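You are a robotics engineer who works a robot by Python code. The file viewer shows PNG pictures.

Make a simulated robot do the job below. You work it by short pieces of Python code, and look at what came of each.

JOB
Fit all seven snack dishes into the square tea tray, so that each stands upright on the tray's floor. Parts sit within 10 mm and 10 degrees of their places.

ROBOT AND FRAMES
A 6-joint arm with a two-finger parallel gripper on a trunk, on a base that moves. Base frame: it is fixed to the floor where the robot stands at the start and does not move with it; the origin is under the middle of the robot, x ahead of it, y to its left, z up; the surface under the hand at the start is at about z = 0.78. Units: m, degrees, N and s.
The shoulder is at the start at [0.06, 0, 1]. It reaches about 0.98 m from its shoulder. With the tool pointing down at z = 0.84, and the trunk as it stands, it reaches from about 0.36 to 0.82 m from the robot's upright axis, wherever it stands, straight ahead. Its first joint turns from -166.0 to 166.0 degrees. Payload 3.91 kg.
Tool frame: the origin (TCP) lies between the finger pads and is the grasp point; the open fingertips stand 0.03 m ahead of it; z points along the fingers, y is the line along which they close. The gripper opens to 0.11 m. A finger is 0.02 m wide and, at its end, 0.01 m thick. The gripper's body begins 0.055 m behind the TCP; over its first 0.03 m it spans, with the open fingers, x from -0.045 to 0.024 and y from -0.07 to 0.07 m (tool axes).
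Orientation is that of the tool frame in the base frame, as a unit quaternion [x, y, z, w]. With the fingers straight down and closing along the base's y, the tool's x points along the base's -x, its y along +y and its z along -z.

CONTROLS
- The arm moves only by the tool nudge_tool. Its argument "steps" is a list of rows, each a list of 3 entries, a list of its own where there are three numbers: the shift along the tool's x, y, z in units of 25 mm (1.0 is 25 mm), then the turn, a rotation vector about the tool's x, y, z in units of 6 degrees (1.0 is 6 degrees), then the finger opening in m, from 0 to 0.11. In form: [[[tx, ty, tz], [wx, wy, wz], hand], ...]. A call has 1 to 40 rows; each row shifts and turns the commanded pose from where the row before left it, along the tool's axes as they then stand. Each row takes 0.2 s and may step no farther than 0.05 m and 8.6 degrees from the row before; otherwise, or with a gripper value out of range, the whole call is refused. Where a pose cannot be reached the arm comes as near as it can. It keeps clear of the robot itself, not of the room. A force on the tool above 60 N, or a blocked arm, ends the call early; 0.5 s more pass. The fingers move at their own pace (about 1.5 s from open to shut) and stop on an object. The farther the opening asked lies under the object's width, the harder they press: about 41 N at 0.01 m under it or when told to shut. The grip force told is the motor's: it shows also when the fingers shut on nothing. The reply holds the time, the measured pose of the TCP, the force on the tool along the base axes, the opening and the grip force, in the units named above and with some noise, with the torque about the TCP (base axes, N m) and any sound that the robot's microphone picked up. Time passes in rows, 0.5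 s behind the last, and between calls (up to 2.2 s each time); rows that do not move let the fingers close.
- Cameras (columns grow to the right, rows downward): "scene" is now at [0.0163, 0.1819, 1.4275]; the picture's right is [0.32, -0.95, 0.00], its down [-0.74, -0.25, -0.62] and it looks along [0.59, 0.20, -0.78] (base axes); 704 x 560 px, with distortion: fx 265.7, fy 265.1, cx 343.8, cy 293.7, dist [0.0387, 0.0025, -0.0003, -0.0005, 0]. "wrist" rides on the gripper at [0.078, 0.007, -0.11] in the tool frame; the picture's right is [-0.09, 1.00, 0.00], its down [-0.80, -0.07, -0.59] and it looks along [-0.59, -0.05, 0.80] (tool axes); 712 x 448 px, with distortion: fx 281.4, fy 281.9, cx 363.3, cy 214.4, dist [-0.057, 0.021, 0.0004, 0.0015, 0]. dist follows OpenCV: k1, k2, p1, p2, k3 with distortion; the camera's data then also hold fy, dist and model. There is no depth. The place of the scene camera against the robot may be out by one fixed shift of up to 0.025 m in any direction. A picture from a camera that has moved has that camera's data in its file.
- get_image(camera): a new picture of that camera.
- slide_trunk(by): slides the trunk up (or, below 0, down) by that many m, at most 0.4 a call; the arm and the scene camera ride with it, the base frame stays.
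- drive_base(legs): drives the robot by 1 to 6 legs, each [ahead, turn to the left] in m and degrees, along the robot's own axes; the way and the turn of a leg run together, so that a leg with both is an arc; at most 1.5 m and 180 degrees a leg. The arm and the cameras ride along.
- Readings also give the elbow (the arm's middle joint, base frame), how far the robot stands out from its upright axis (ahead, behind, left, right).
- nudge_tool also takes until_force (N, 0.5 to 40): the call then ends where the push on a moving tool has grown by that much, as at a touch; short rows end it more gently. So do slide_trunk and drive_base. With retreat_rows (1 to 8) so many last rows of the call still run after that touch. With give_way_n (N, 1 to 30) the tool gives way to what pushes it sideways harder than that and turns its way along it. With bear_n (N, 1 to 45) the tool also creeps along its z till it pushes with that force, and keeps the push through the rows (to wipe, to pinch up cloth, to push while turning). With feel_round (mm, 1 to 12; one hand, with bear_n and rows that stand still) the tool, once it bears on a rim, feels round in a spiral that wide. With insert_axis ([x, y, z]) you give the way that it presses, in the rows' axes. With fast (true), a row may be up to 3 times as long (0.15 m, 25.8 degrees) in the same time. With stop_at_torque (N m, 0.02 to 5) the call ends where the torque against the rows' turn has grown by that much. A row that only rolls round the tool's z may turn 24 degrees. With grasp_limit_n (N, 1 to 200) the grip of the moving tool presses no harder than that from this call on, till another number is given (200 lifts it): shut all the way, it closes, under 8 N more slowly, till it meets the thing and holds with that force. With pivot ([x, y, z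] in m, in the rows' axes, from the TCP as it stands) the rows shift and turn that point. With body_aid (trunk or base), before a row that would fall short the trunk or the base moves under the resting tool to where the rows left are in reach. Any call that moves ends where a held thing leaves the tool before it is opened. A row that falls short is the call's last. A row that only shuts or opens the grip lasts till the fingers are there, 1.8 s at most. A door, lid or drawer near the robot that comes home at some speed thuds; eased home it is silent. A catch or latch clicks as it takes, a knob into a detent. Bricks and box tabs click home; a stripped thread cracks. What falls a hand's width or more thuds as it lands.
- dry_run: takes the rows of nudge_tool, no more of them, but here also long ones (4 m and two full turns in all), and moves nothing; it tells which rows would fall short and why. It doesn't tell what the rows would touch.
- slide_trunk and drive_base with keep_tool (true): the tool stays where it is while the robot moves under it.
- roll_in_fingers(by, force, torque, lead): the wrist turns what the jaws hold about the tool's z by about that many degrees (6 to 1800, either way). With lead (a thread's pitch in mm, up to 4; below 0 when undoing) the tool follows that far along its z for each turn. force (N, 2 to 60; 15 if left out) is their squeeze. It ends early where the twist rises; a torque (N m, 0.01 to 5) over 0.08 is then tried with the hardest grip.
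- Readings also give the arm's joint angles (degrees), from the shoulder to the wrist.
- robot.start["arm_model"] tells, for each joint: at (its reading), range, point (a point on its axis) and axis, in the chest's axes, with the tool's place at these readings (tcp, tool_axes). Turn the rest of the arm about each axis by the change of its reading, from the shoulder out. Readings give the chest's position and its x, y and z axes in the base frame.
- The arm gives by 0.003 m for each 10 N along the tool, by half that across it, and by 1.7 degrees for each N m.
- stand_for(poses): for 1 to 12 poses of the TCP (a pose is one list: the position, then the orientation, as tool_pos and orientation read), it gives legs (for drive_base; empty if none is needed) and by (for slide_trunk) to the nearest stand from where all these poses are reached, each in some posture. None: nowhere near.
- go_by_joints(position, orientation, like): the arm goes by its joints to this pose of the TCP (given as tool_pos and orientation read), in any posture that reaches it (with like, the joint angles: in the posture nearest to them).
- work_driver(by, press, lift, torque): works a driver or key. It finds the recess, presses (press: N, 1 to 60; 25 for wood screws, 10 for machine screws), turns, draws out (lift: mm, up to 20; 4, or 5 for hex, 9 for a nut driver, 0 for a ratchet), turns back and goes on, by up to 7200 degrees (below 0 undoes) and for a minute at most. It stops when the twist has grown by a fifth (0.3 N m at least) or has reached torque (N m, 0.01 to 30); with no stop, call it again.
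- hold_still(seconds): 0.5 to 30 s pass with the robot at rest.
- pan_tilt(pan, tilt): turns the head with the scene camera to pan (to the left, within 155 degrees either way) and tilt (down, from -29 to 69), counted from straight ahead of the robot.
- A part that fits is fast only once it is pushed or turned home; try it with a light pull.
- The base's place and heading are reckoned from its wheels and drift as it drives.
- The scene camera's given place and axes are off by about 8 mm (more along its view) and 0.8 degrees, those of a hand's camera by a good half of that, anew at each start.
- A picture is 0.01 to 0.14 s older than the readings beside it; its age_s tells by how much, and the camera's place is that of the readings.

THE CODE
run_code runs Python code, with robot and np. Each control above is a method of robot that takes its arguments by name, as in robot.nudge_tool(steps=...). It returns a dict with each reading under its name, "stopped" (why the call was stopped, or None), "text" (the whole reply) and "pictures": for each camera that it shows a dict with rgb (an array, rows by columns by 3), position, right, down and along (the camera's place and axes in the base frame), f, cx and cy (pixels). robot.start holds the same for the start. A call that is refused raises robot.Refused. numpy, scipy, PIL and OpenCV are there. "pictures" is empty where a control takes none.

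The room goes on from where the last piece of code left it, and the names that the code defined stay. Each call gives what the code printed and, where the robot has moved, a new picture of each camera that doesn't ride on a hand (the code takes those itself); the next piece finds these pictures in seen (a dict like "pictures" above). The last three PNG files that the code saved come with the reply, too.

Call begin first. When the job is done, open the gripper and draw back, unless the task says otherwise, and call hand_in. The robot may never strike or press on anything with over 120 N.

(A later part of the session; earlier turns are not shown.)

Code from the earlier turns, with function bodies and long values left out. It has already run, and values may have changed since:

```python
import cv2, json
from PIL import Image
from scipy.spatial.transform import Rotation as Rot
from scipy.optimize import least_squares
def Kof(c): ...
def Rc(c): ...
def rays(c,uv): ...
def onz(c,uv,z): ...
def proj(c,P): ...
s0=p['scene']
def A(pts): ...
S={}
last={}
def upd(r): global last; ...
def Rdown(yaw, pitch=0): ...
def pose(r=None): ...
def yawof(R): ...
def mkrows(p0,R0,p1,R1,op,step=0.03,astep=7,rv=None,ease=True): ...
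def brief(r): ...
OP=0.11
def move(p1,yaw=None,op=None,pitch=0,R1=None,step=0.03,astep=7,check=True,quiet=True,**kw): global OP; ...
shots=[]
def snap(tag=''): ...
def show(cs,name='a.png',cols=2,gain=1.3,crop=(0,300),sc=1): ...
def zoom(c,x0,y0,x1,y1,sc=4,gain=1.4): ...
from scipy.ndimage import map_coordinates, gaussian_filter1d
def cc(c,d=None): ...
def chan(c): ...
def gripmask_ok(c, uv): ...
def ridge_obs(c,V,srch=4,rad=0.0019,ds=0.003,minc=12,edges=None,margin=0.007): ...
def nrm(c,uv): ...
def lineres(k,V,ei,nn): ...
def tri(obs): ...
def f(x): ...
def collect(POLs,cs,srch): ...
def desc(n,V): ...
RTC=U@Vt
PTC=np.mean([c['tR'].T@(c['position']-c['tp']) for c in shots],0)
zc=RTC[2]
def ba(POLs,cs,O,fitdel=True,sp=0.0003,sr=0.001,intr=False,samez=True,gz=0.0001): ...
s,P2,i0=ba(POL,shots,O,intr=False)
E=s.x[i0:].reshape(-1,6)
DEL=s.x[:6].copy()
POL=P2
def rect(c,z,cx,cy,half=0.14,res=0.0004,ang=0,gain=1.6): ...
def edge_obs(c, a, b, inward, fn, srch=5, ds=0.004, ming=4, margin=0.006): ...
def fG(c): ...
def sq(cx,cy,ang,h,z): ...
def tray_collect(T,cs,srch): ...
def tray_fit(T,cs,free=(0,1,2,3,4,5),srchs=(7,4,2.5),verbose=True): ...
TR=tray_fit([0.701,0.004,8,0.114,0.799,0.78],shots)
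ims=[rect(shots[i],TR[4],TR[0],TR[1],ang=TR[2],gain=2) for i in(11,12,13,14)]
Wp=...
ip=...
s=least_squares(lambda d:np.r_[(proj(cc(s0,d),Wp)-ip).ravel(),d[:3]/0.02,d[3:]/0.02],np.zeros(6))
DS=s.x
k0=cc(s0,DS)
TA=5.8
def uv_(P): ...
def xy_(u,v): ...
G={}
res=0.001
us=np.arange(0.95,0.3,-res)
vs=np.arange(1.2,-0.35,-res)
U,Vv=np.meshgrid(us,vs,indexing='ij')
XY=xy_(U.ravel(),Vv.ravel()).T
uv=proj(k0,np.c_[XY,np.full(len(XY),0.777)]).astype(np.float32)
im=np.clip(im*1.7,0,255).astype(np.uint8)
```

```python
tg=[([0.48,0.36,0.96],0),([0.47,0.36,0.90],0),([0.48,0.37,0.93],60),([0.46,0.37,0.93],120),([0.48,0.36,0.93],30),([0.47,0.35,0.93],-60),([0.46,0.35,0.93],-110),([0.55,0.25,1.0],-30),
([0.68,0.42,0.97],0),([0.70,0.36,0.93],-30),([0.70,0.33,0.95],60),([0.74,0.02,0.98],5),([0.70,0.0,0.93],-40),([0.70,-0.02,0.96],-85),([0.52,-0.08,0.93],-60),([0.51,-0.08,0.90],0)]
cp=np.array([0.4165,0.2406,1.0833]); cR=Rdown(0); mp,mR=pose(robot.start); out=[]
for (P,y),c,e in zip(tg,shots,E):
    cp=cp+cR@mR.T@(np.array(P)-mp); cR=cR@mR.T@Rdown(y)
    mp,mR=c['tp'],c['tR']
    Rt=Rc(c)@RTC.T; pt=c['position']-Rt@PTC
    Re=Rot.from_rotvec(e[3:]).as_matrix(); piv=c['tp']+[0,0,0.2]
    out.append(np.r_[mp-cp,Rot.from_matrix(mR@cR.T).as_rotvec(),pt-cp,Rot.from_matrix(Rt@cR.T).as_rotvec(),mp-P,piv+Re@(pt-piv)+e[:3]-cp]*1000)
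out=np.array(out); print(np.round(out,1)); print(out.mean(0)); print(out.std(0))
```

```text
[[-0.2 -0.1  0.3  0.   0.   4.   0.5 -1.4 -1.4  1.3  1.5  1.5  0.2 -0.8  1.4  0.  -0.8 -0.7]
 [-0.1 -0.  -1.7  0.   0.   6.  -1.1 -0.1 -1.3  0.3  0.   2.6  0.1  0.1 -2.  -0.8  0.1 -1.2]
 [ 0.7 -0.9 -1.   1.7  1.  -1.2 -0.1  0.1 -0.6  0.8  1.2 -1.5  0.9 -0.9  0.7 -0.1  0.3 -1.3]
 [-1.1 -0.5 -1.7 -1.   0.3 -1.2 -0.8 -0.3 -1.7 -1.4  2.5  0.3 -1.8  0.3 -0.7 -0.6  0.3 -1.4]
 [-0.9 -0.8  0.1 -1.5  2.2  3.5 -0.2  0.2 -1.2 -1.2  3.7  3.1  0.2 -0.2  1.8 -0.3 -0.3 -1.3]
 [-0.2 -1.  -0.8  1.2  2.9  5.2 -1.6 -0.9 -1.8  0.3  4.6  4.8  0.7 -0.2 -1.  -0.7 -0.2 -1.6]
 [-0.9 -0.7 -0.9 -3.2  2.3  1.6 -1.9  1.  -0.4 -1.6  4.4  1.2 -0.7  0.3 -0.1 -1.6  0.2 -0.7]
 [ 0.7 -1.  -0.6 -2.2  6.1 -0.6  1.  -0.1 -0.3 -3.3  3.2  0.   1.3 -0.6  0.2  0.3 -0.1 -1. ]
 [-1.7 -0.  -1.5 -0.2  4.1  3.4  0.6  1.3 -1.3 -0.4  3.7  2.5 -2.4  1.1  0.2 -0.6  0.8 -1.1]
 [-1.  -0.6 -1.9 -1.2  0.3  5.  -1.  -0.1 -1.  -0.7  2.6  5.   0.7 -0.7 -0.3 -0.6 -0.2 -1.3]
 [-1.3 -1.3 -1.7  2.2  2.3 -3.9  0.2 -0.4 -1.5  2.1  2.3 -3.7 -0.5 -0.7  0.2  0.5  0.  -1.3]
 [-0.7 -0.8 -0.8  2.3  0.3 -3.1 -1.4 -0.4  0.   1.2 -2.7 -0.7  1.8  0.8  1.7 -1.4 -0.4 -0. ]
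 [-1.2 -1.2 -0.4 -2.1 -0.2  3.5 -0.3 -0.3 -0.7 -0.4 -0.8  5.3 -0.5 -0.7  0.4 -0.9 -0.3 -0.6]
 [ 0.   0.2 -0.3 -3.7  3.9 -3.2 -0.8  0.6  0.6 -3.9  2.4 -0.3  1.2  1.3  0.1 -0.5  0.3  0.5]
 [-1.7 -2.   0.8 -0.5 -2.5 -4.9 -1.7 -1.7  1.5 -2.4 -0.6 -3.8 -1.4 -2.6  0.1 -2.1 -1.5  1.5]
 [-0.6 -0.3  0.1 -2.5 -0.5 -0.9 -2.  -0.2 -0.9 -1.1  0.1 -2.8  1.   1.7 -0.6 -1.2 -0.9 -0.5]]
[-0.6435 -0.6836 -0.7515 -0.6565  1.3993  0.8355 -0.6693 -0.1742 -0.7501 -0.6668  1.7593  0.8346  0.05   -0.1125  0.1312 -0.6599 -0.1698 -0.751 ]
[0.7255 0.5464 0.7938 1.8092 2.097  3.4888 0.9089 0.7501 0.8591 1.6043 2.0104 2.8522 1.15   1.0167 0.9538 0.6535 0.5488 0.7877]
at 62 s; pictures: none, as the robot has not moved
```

```python
CMD=[cp+out[:,:3].mean(0)/1000*0.9, Rot.from_rotvec(out[:,3:6].mean(0)/1000).as_matrix()@cR]
def resync(r=None):
    p_,R_=pose(r); CMD[0]=p_.copy(); CMD[1]=R_.copy(); global NS; NS=1
NS=10
def move(p1,yaw=None,op=None,pitch=0,R1=None,step=0.03,astep=7,check=True,quiet=True,rv=None,blend=True,**kw):
    global OP,NS
    if op is not None: OP=op
    p0,R0=CMD
    if R1 is None: R1=R0 if yaw is None else Rdown(yaw,pitch)
    rv=Rot.from_matrix(R1@R0.T).as_rotvec()
    # choose the way round that the last joint allows
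    if abs(rv[2])>0.3:
        j=last['joint angles']; base=last['robot x, y, heading']; sh=np.array(last['chest position'])+0.06*np.array(last['chest axes'][0])
        daz=np.degrees(np.arctan2(p1[1]-sh[1],p1[0]-sh[0])-np.arctan2(p0[1]-sh[1],p0[0]-sh[0])); daz=(daz+180)%360-180
        j7=j[6]+daz-np.degrees(rv[2])
        if abs(j7)>171:
            a=np.linalg.norm(rv); rv=rv/a*(a-2*np.pi)
    rows=mkrows(p0,R0,p1,R1,OP,step,astep,rv=rv)
    if len(rows)>40: rows=mkrows(p0,R0,p1,R1,OP,max(step,0.03),8.4,rv=rv,ease=False)
    chunks=[rows[i:i+40] for i in range(0,len(rows),40)]
    for ch in chunks:
        if check:
            t=robot.dry_run(steps=ch)['text']
            if 'every row is in reach' not in t: raise RuntimeError(t)
        r=upd(robot.nudge_tool(steps=ch,**kw))
        if r['stopped']: break
    if r['stopped']:
        resync(r); brief(r)
    else:
        CMD[0]=np.array(p1,float); CMD[1]=R1
        pm,Rm=pose(r); dp=pm-CMD[0]; dr=Rot.from_matrix(Rm@R1.T).as_rotvec()
        if np.linalg.norm(dp)>0.004 or np.linalg.norm(dr)>0.02: print('pose error',dp,np.degrees(dr))
        if blend and np.linalg.norm(p1-p0)>0.01 and np.linalg.norm(r['force'])<5:
            NS=min(NS+1,8); g=1/NS
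            CMD[0]=CMD[0]+g*dp; CMD[1]=Rot.from_rotvec(g*dr).as_matrix()@R1
        if not quiet: brief(r)
    return r
def grip(op,**kw):
    global OP; OP=op
    r=upd(robot.nudge_tool(steps=[[[0,0,0],[0,0,0],float(op)]],**kw)); return r
def touch(xy,yaw,z0,z1,F=3):
    move([*xy,z0],yaw)
    r=move([*xy,z1],yaw,step=0.001,until_force=F)
    r2=upd(robot.hold_still(seconds=0.5)); z=r2['tool_pos'][2]
    print('touch',xy,'z',r['tool_pos'][2],z,'F',r2['mean force'],'tip',z-0.03)
    move([*xy,z0+0.01],yaw); return z
move([0.55,0.0,0.92],0,op=0.0,quiet=False)
xy=xy_(0.63,0.33); move([*xy,0.90],0,quiet=False); c=snap('shut')
touch(xy,0,0.822,0.795)
move([*xy,0.90],0); 
show([c],cols=1,sc=2)
```

```text
tcp [0.5488 0.0004 0.9192] yaw 0.11 z-axis [ 0.002 -0.006 -1.   ] F [-0.8, -0.3, -0.8] op 0.0001 ff 18.0 j [-0.2, 23.4, 0.0, 110.0, -0.4, 46.4, 0.4] stopped: None
tcp [0.5933 0.3934 0.9001] yaw 0.11 z-axis [ 0.002 -0.006 -1.   ] F [0.2, 0.2, -0.5] op 0.0001 ff 32.1 j [-36.4, 46.8, 0.0, 71.3, -0.4, 62.0, 36.5] stopped: None
tcp [0.5937 0.3922 0.8101] yaw 0.11 z-axis [ 0.002 -0.006 -1.   ] F [-0.3, 0.6, 1.0] op 0.0001 ff 31.9 j [-36.4, 53.5, 0.0, 73.5, -0.4, 53.0, 36.5] stopped: stopped in row 18: the force on the tool changed by as much as was asked; the commanded pose now lies on the row's line, as far along as the tool got
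touch [0.5934 0.392 ] z 0.8101 0.8101 F [-0.55, -0.17, 0.85] tip 0.7801
at 76 s; pictures: scene, a.png
```

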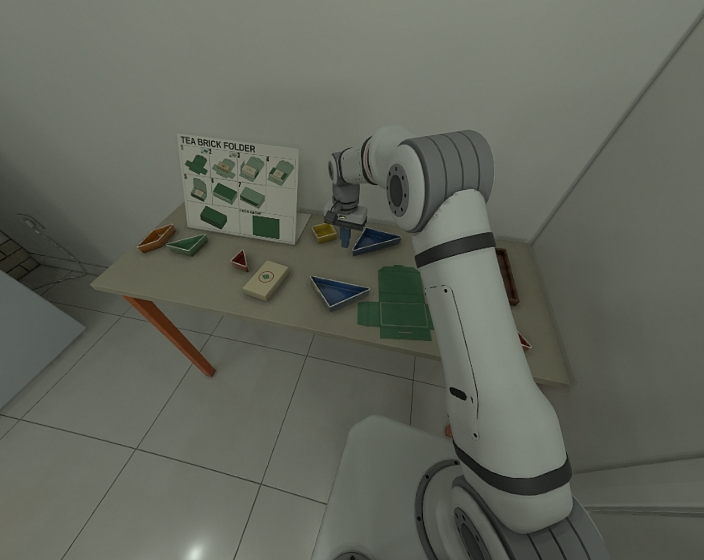

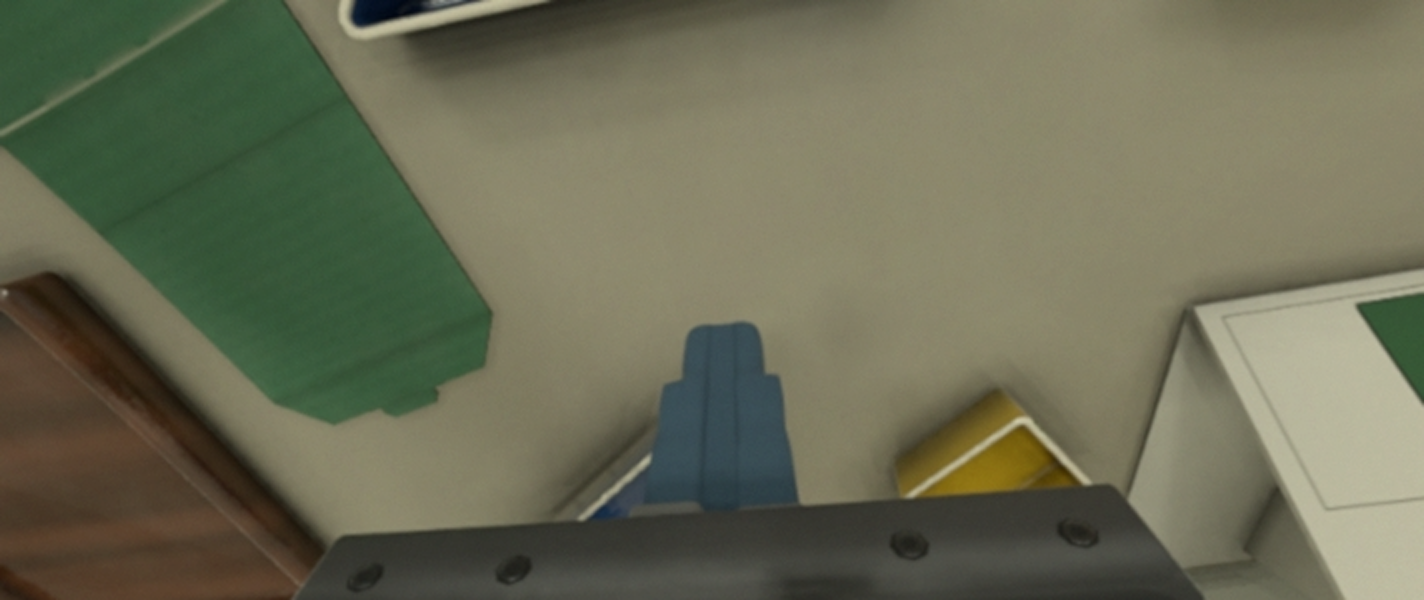

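```python
def tp_(a,b,T=None):
    T=TR if T is None else T
    ca,sa=np.cos(np.radians(T[2])),np.sin(np.radians(T[2])); return np.array([T[0]+ca*a-sa*b,T[1]+sa*a+ca*b])
m=(POL['blueA'][1]+POL['blueA'][2])[:2]/2
move([*m,0.88],0); touch(m,0,0.852,0.83,F=2.5)
move([*m,0.89],0)
move([*tp_(-0.109,0),0.89],0); touch(tp_(-0.109,0),0,0.848,0.82,F=2.5)
move([*tp_(-0.02,0),0.86],0); touch(tp_(-0.02,0),0,0.83,0.80,F=2.5)
move([*tp_(-0.02,0),0.90],0,quiet=False)
```

```text
tcp [0.5009 0.378  0.8404] yaw 0.11 z-axis [-0.002 -0.    -1.   ] F [-0.5, -0.4, -0.7] op 0.0001 ff 31.9 j [-40.6, 40.9, 0.0, 93.6, 0.2, 45.6, 40.3] stopped: stopped in row 16: the force on the tool changed by as much as was asked; the commanded pose now lies on the row's line, as far along as the tool got
touch [0.5012 0.3782] z 0.8404 0.8404 F [-0.02, -0.42, 0.8] tip 0.8104
tcp [ 0.5918 -0.0109  0.8357] yaw -0.11 z-axis [-0.    -0.002 -1.   ] F [0.5, -0.6, 1.2] op 0.0001 ff 31.6 j [1.2, 36.0, 0.0, 104.2, -0.2, 39.8, -0.9] stopped: stopped in row 16: the force on the tool changed by as much as was asked; the commanded pose now lies on the row's line, as far along as the tool got
touch [ 0.5921 -0.0128] z 0.8357 0.8357 F [0.11, -0.23, 1.21] tip 0.8057
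tcp [ 0.681  -0.0018  0.8202] yaw 0.34 z-axis [-0.002  0.006 -1.   ] F [-0.5, 0.5, 1.5] op 0.0001 ff 31.9 j [0.3, 47.3, 0.0, 84.6, 0.4, 48.3, -0.9] stopped: stopped in row 13: the force on the tool changed by as much as was asked; the commanded pose now lies on the row's line, as far along as the tool got
touch [ 0.6803 -0.0011] z 0.8202 0.8202 F [-0.55, 0.03, 0.91] tip 0.7902
tcp [ 0.6792 -0.0002  0.899 ] yaw -0.23 z-axis [ 0.004 -0.    -1.   ] F [0.6, 0.2, -0.2] op 0.0001 ff 31.7 j [0.0, 40.8, 0.0, 82.7, -0.2, 56.4, 0.3] stopped: None
at 101 s; pictures: scene
```

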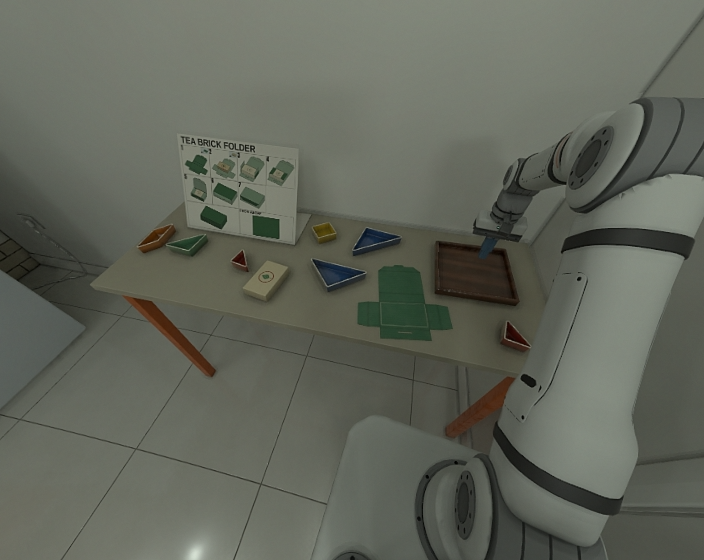

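```python
sc1=seen['scene']
move([0.54,0.37,0.96],0,quiet=False); c=snap('blueA2')
Image.fromarray(np.hstack([zoom(s0,270,210,430,330,4,1.6),zoom(sc1,270,210,430,330,4,1.6)])).save('b.png')
show([c],cols=1,sc=2)
```

```text
tcp [0.5394 0.3696 0.9604] yaw -0.23 z-axis [ 0.004 -0.002 -1.   ] F [0.5, -0.2, -0.2] op 0.0001 ff 31.7 j [-37.7, 35.2, 0.0, 82.7, -0.2, 62.2, 38.0] stopped: None
at 105 s; pictures: scene, b.png, a.png
```

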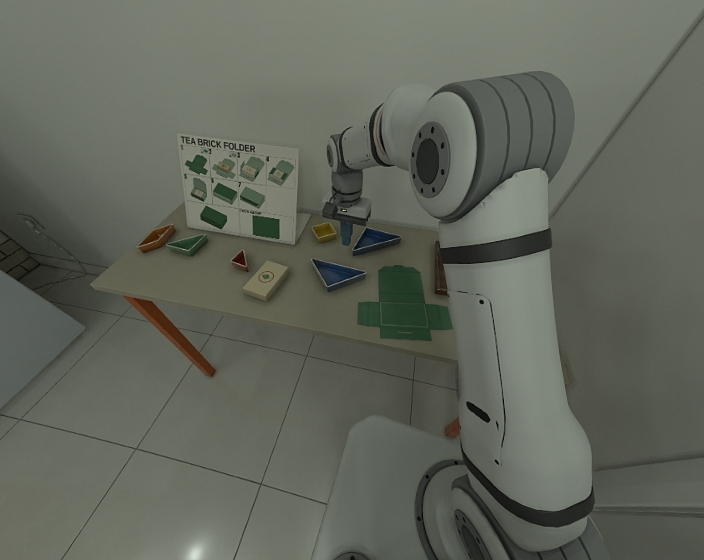

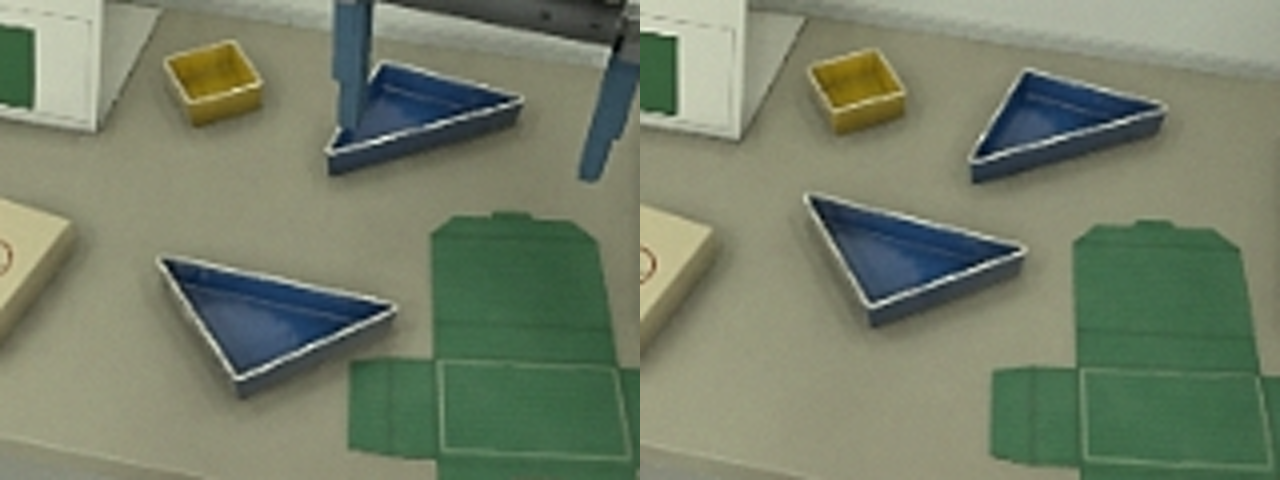

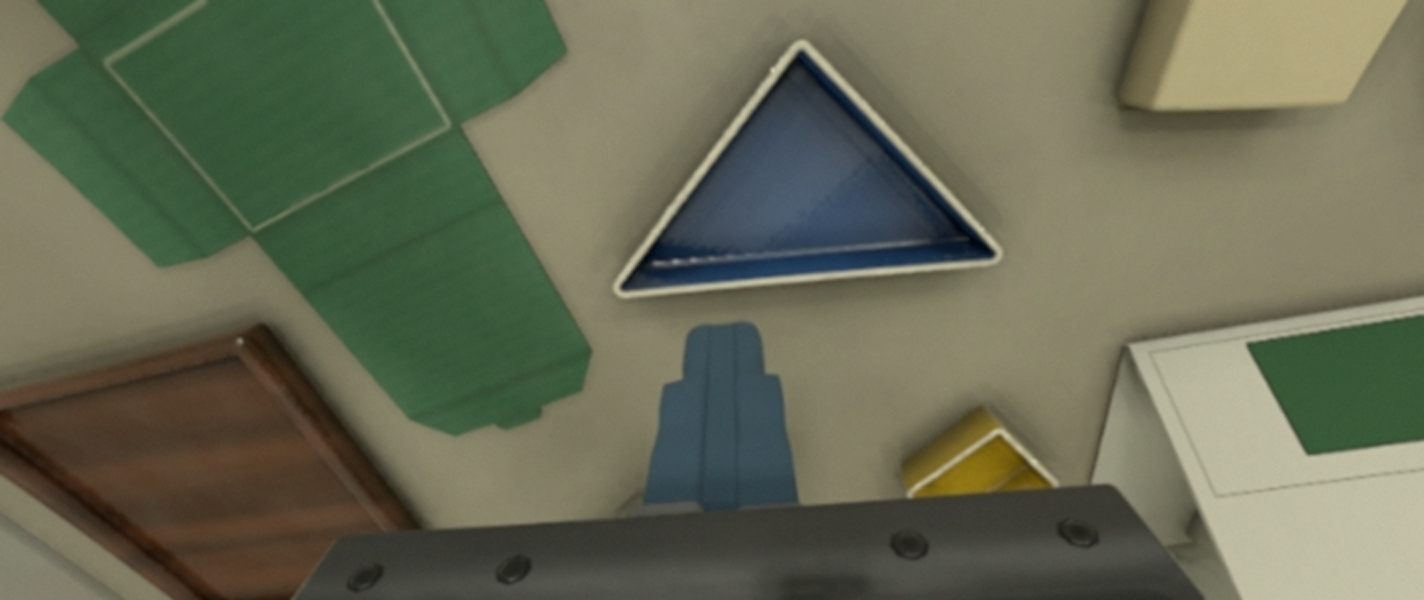

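```python
DEL[:3]-=0.002*zc
for n in POL: POL[n][:,2]+=0.002
TR[4]+=0.002; TR[5]+=0.002
ZR=0.8089
def rtri(leg):
    V=np.array([[0,0],[leg,0],[0,leg]],float); return V-V.mean(0)   # counter-clockwise, vertex 0 at the right angle
SH={'blueA':rtri(0.1379),'blueB':rtri(0.1379),'red1':rtri(0.0647),'red2':rtri(0.0647),'green':rtri(0.0950),'yellow':np.array([[-1,-1],[1,-1],[1,1],[-1,1]])*0.03425}
def R2(a): a=np.radians(a); return np.array([[np.cos(a),-np.sin(a)],[np.sin(a),np.cos(a)]])
def place(n,x,y,a,z): V=SH[n]@R2(a).T+[x,y]; return np.c_[V,np.full(len(V),z)]
def find(n,c,xy,z=ZR,win=0.08,angs=None,res=0.001):
    Rr=np.linalg.norm(SH[n],axis=1).max()+0.005; half=win+Rr
    im=rect(c,z,xy[0],xy[1],half=half,res=res,gain=1).astype(np.float32); N=im.shape[0]
    I=im.min(2); th=cv2.morphologyEx(I,cv2.MORPH_TOPHAT,np.ones((9,9),np.uint8)); th=np.clip(th,0,50); th=cv2.GaussianBlur(th,(0,0),1.2)
    m=int(Rr/res); best=(-1,)
    for a in (np.arange(0,360,2.) if angs is None else angs):
        V=SH[n]@R2(a).T; t=np.zeros((2*m+1,2*m+1),np.float32)
        cv2.polylines(t,[np.round(np.c_[m-V[:,1]/res,m-V[:,0]/res]*16).astype(np.int32)],True,1,2,8,4)
        sc=cv2.matchTemplate(th,t/t.sum(),cv2.TM_CCORR); i,j=np.unravel_index(sc.argmax(),sc.shape)
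        if sc[i,j]>best[0]: best=(sc[i,j],xy[0]-(i+m-(N-1)/2)*res,xy[1]-(j+m-(N-1)/2)*res,a)
    return np.array(best[1:]),best[0]
def fit(n,cs,q,z=ZR,srchs=(5,2.5),freez=False,verbose=True):
    x=np.r_[q[:3],z]
    for srch in srchs:
        V=place(n,*x); O=[]
        for c in cs:
            o=ridge_obs(c,V,srch=srch,ds=0.002)
            if len(o): O.append((cc(c),o[:,0].astype(int),nrm(c,o[:,1:3])))
        nf=4 if freez else 3
        def f(y): V=place(n,*np.r_[y,x[nf:]]); return np.concatenate([lineres(k,V,ei,nn) for k,ei,nn in O])
        s=least_squares(f,x[:nf],loss='cauchy',f_scale=0.7,x_scale=[.001,.001,1,.001][:nf]); x[:nf]=s.x
    ei=np.concatenate([o[1] for o in O])
    if verbose: print(n,x,'pts',np.bincount(ei,minlength=len(V)),'med|res| %.2f'%np.median(np.abs(s.fun)),'edge res',[round(float(np.median(s.fun[ei==e])),2) if (ei==e).any() else None for e in range(len(V))])
    return x
def draw(c,polys,col=(255,0,255),sc=2,gain=1.3,crop=300):
    im=cv2.resize(np.clip(c['rgb'][:crop]*gain,0,255).astype(np.uint8),None,fx=sc,fy=sc,interpolation=cv2.INTER_CUBIC); k=cc(c)
    for V in polys:
        for i in range(len(V)):
            P=V[i]+np.linspace(0,1,12)[:,None]*(V[(i+1)%len(V)]-V[i]); q=(P-k['position'])@Rc(k)
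            P=P[(q[:,2]>0.02)&(np.hypot(q[:,0],q[:,1])<1.9*q[:,2])]
            if len(P)>1: cv2.polylines(im,[np.round(((proj(k,P)+0.5)*sc-0.5)*16).astype(np.int32)],False,col,1,cv2.LINE_AA,4)
    return im
Q={}
q,scr=find('blueA',c,[0.53,0.38]); print(q,scr); Q['blueA']=fit('blueA',[c],q)
q,scr=find('blueA',shots[0],[0.47,0.38]); print('before',fit('blueA',shots[:7],q))
q,scr=find('blueB',shots[9],[0.73,0.33]); Q['blueB']=fit('blueB',shots[8:11],q)
q,scr=find('yellow',shots[8],[0.72,0.52],win=0.03); Q['yellow']=fit('yellow',shots[7:11],q)
q,scr=find('red2',shots[15],[0.47,-0.1],win=0.03); Q['red2']=fit('red2',shots[13:16],q)
tips=np.array([[0.01,0.01,0.03],[0.01,-0.01,0.03],[-0.01,-0.01,0.03],[-0.01,0.01,0.03]])
def toolpose(c):
    Rt=Rc(c)@RTC.T; return c['position']-Rt@PTC,Rt
pt,Rt=toolpose(c)
Image.fromarray(draw(c,[place('blueA',*Q['blueA']),tips@Rt.T+pt,sq(*TR[:5]),place('yellow',*Q['yellow'])])).save('a.png')
```

```text
[  0.535   0.406 316.   ] 33.31094
blueA [  0.5355   0.4064 315.0462   0.8089] pts [62 91 62] med|res| 0.06 edge res [-0.03, -0.04, -0.03]
blueA [  0.4686   0.3761 318.406    0.8089] pts [427 588 387] med|res| 0.34 edge res [-0.09, -0.17, -0.02]
before [  0.4686   0.3761 318.406    0.8089]
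blueB [  0.7343   0.3347 175.8375   0.8089] pts [186 271 157] med|res| 0.46 edge res [0.13, 0.03, 0.05]
yellow [ 0.721   0.5183 43.0518  0.8089] pts [96 53 46 98] med|res| 0.36 edge res [-0.02, 0.27, -0.05, -0.12]
red2 [  0.4755  -0.1049 262.9619   0.8089] pts [ 78 117  78] med|res| 0.43 edge res [-0.1, 0.2, 0.01]
at 105 s; pictures: a.png
```

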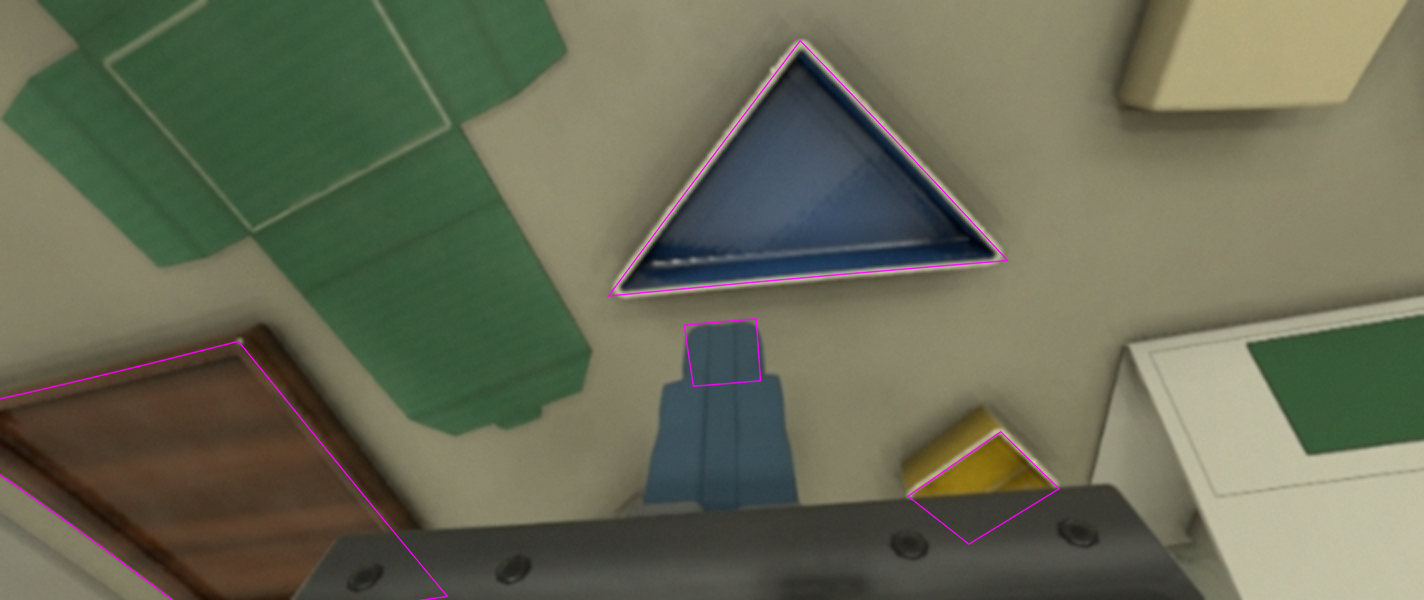

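```python
def toolcam(c):
    o=dict(c); o['position']=PTC.copy(); o['right'],o['down'],o['along']=RTC.T; return o
def grip_pose(n,q,e,s,flip):
    # wall e, s metres from its first vertex; tool yaw along the wall (flip: the other way)
    V=place(n,*q); a,b=V[e],V[(e+1)%len(V)]; d=(b-a)/np.linalg.norm(b-a)
    yaw=np.degrees(np.arctan2(d[1],d[0]))+180*flip
    return (a+d*s)[:2],(yaw+180)%360-180
def hover(n,e,s,flip,z=0.90,op=0.03,z_via=None,refind=True):
    g,yaw=grip_pose(n,Q[n],e,s,flip)
    move([*g,z],yaw,op=op); c=snap('hover '+n)
    q=Q[n]
    if refind:
        q,scr=find(n,c,Q[n][:2],win=0.04,angs=Q[n][2]+np.arange(-30,31,2.)); print('found',q,scr)
    q=fit(n,[c],q); print('shift',q-Q[n]); Q[n]=q
    return c
c=hover('blueA',0,0.046,0)
pt,Rt=toolpose(c); print(pt,CMD[0],yawof(Rt),yawof(CMD[1]),last['opening'])
Image.fromarray(draw(c,[place('blueA',*Q['blueA'])])).save('a.png')
```

```text
found [  0.5375   0.4054 315.0462] 31.100258
blueA [  0.5371   0.4054 315.0083   0.8089] pts [62 73 61] med|res| 0.11 edge res [-0.09, -0.17, -0.07]
shift [ 0.0017 -0.001  -0.0379  0.    ]
[0.5032 0.3732 0.8994] [0.503  0.3738 0.9   ] -44.84833548176099 -44.947497444450185 0.0301
at 108 s; pictures: scene, a.png
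```

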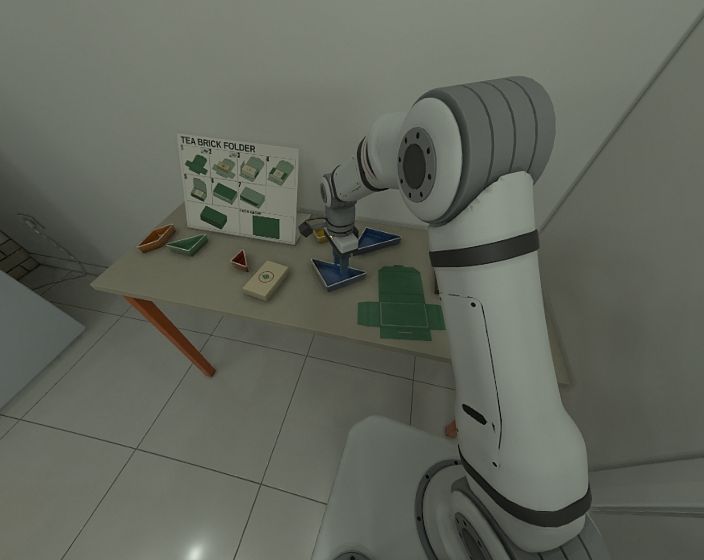

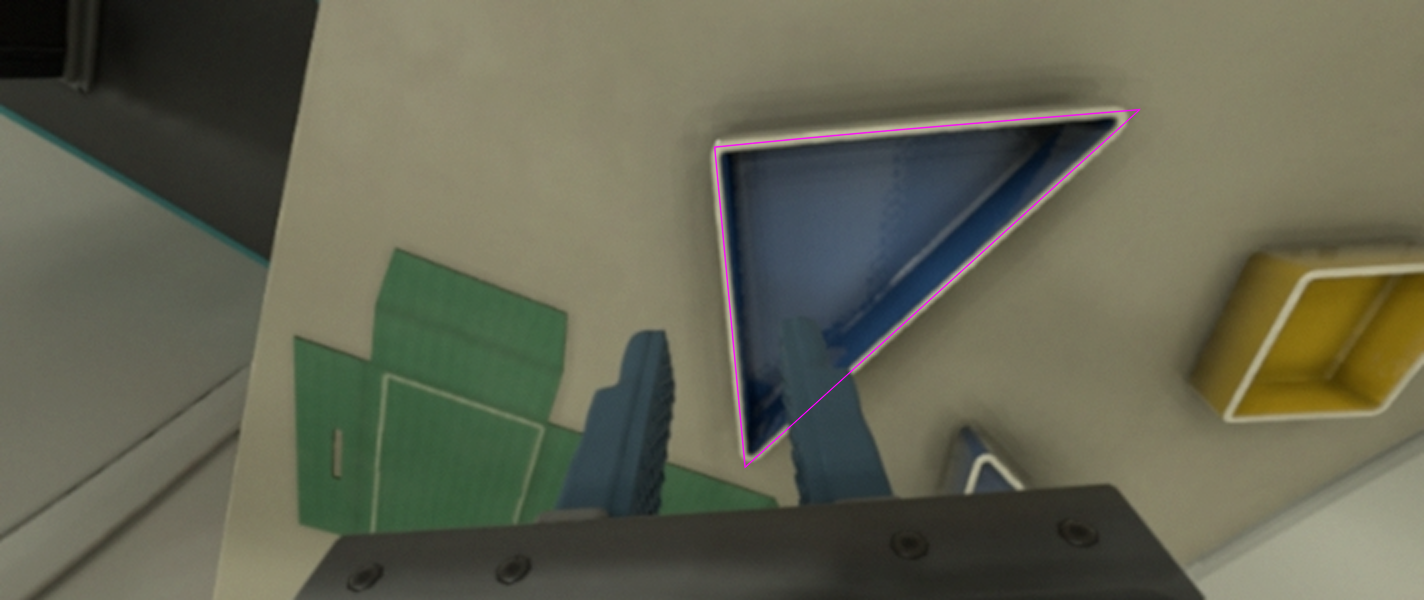

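```python
ZTOP=0.8105
def inhand(n,c,T0,srchs=(6,3,2),verbose=True,prior=1.0):
    # T0=(R,t): dish frame (rim plane, z up) in the tool frame
    tc=toolcam(c); V0=np.c_[SH[n],np.zeros(len(SH[n]))]; R0,t0=T0; x=np.zeros(6)
    def Vof(x): return (V0@R0.T+t0-[0,0,0.02])@Rot.from_rotvec(x[3:]).as_matrix().T+[0,0,0.02]+x[:3]
    k=cc(tc)
    for srch in srchs:
        o=ridge_obs(tc,Vof(x),srch=srch,ds=0.001,margin=0.006); ei=o[:,0].astype(int); nn=nrm(c,o[:,1:3])
        s=least_squares(lambda y:np.r_[lineres(k,Vof(y),ei,nn),prior*y[:3]/0.01,prior*y[3:]/0.05],x,loss='cauchy',f_scale=0.7,x_scale=[.001]*3+[.02]*3); x=s.x
    Re=Rot.from_rotvec(x[3:]).as_matrix(); R=Re@R0; t=Re@(t0-[0,0,0.02])+[0,0,0.02]+x[:3]
    if verbose: print('in hand: d(mm)',np.round(x[:3]*1000,2),'d(deg)',np.round(np.degrees(x[3:]),2),'pts',np.bincount(ei,minlength=len(V0)),'med %.2f'%np.median(np.abs(s.fun)),'t',t,'up',R[:,2],'yaw %.2f'%np.degrees(np.arctan2(R[1,0],R[0,0])))
    return R,t
def heldV(n,T): return np.c_[SH[n],np.zeros(len(SH[n]))]@T[0].T+T[1]
def Rz(a): return Rot.from_euler('z',a,degrees=True).as_matrix()
def pick(n,e,s,flip,depth,lift=0.03):
    global HT
    g,yaw=grip_pose(n,Q[n],e,s,flip)
    move([*g,ZTOP+0.03+0.008],yaw,step=0.015,blend=False)
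    r=move([*g,ZTOP+0.03-depth],yaw,step=0.004,until_force=4,blend=False)
    if r['stopped']: raise RuntimeError('touched')
    p_,R_=CMD; T0=(R_.T@Rz(Q[n][2]),R_.T@(np.r_[Q[n][:2],Q[n][3]]-p_))
    c0=snap('pre'); T0=inhand(n,c0,T0)
    r=grip(0.0); r=upd(robot.hold_still(seconds=0.5)); brief(r)
    c1=snap('shut'); T1=inhand(n,c1,T0)
    r=move(CMD[0]+[0,0,lift],step=0.006,blend=False); r=upd(robot.hold_still(seconds=1)); brief(r); print('mean force',r['mean force'],r['moment'])
    c2=snap('lifted'); HT=inhand(n,c2,T1)
    show([draw(toolcam(c0),[heldV(n,T0)]),draw(toolcam(c2),[heldV(n,HT)])],cols=1,gain=1)
pick('blueA',0,0.046,0,0.018)
```

```text
in hand: d(mm) [-1.81  1.09  3.17] d(deg) [-1.92 -1.24 -0.29] pts [ 76  93 123] med 0.06 t [-0.0014  0.0468  0.0152] up [ 0.0216 -0.0336 -0.9992] yaw 179.73
tcp [0.504  0.3731 0.8249] yaw -44.92 z-axis [ 0.0039  0.02   -0.9998] F [0.6, -0.4, 3.3] op 0.0039 ff 40.9 j [-39.9, 41.9, 0.0, 94.8, 1.0, 42.4, 84.0] stopped: None
in hand: d(mm) [  5.4   -1.75 -16.32] d(deg) [10.35  5.39  2.41] pts [32 90 52] med 0.04 t [0.002  0.045  0.0076] up [-0.0744  0.1453 -0.9866] yaw -177.59
tcp [0.505  0.3734 0.8528] yaw -44.92 z-axis [-0.0052 -0.0022 -1.    ] F [0.2, 0.1, -1.7] op 0.0036 ff 40.8 j [-39.9, 39.8, 0.0, 93.3, 0.3, 47.2, 84.6] stopped: None
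mean force [0.15, -0.1, -1.73] [-0.05, 0.06, 0.01]
in hand: d(mm) [ 1.81 -0.72 -4.14] d(deg) [4.08 1.3  0.69] pts [20 86 38] med 0.04 t [0.003  0.0451 0.0067] up [-0.0989  0.214  -0.9718] yaw -176.58
at 117 s; pictures: scene, a.png
```

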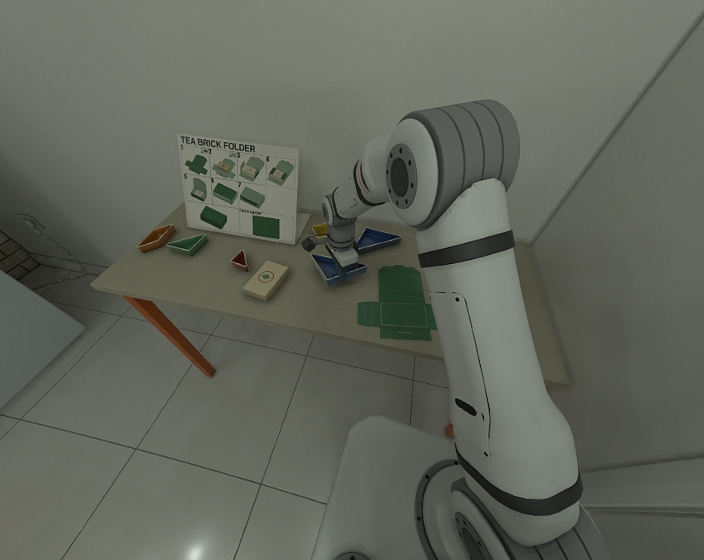

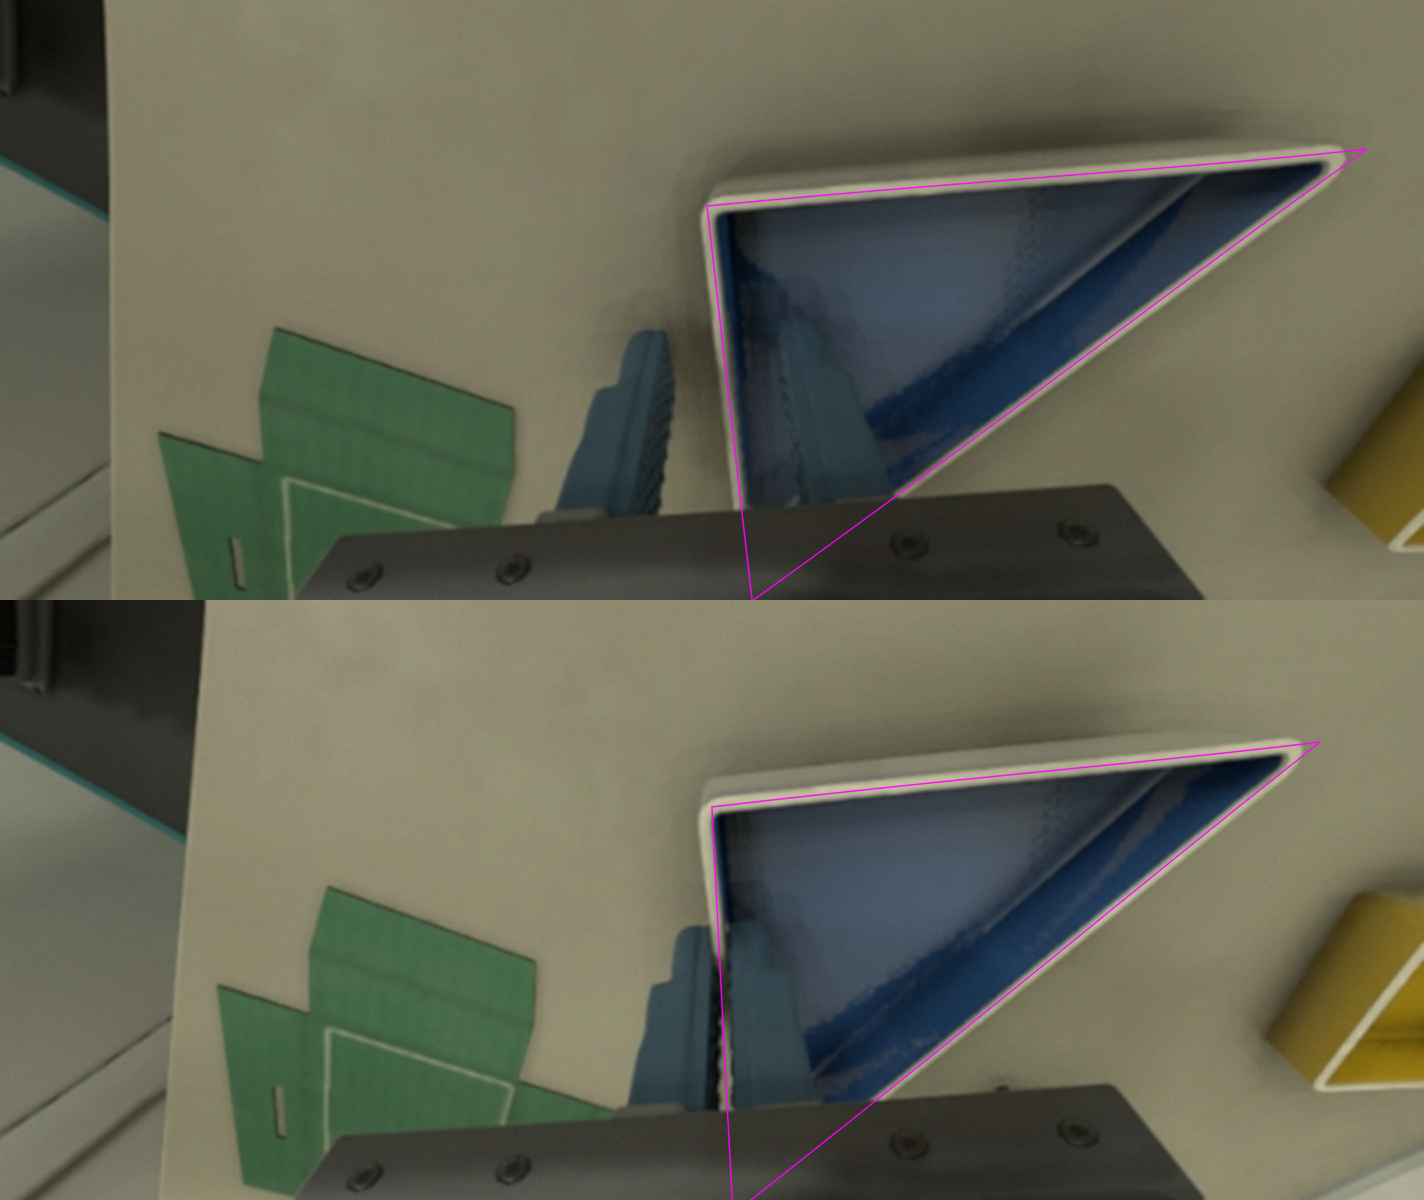

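```python
c0,c1,c2=shots[-3:]
Image.fromarray(np.vstack([zoom(c0,330,55,700,265,4,1.5),zoom(c2,330,55,700,265,4,1.5)])).save('a.png')
Image.fromarray(zoom(seen['scene'],290,215,400,305,10,1.8)).save('b.png')
for c in(c0,c1,c2): print(c['j'],toolpose(c)[0],toolpose(c)[1][:,2])
```

```text
[-40.0, 42.3, 0.0, 94.1, 0.3, 43.7, 84.7] [0.5036 0.3737 0.8221] [-0.005   0.0016 -1.    ]
[-39.9, 41.8, 0.0, 94.8, 1.0, 42.4, 84.0] [0.5035 0.3737 0.8245] [ 0.0062  0.0194 -0.9998]
[-39.9, 39.8, 0.0, 93.3, 0.3, 47.2, 84.6] [0.5043 0.373  0.8521] [-0.0063 -0.0013 -1.    ]
at 117 s; pictures: a.png, b.png
```

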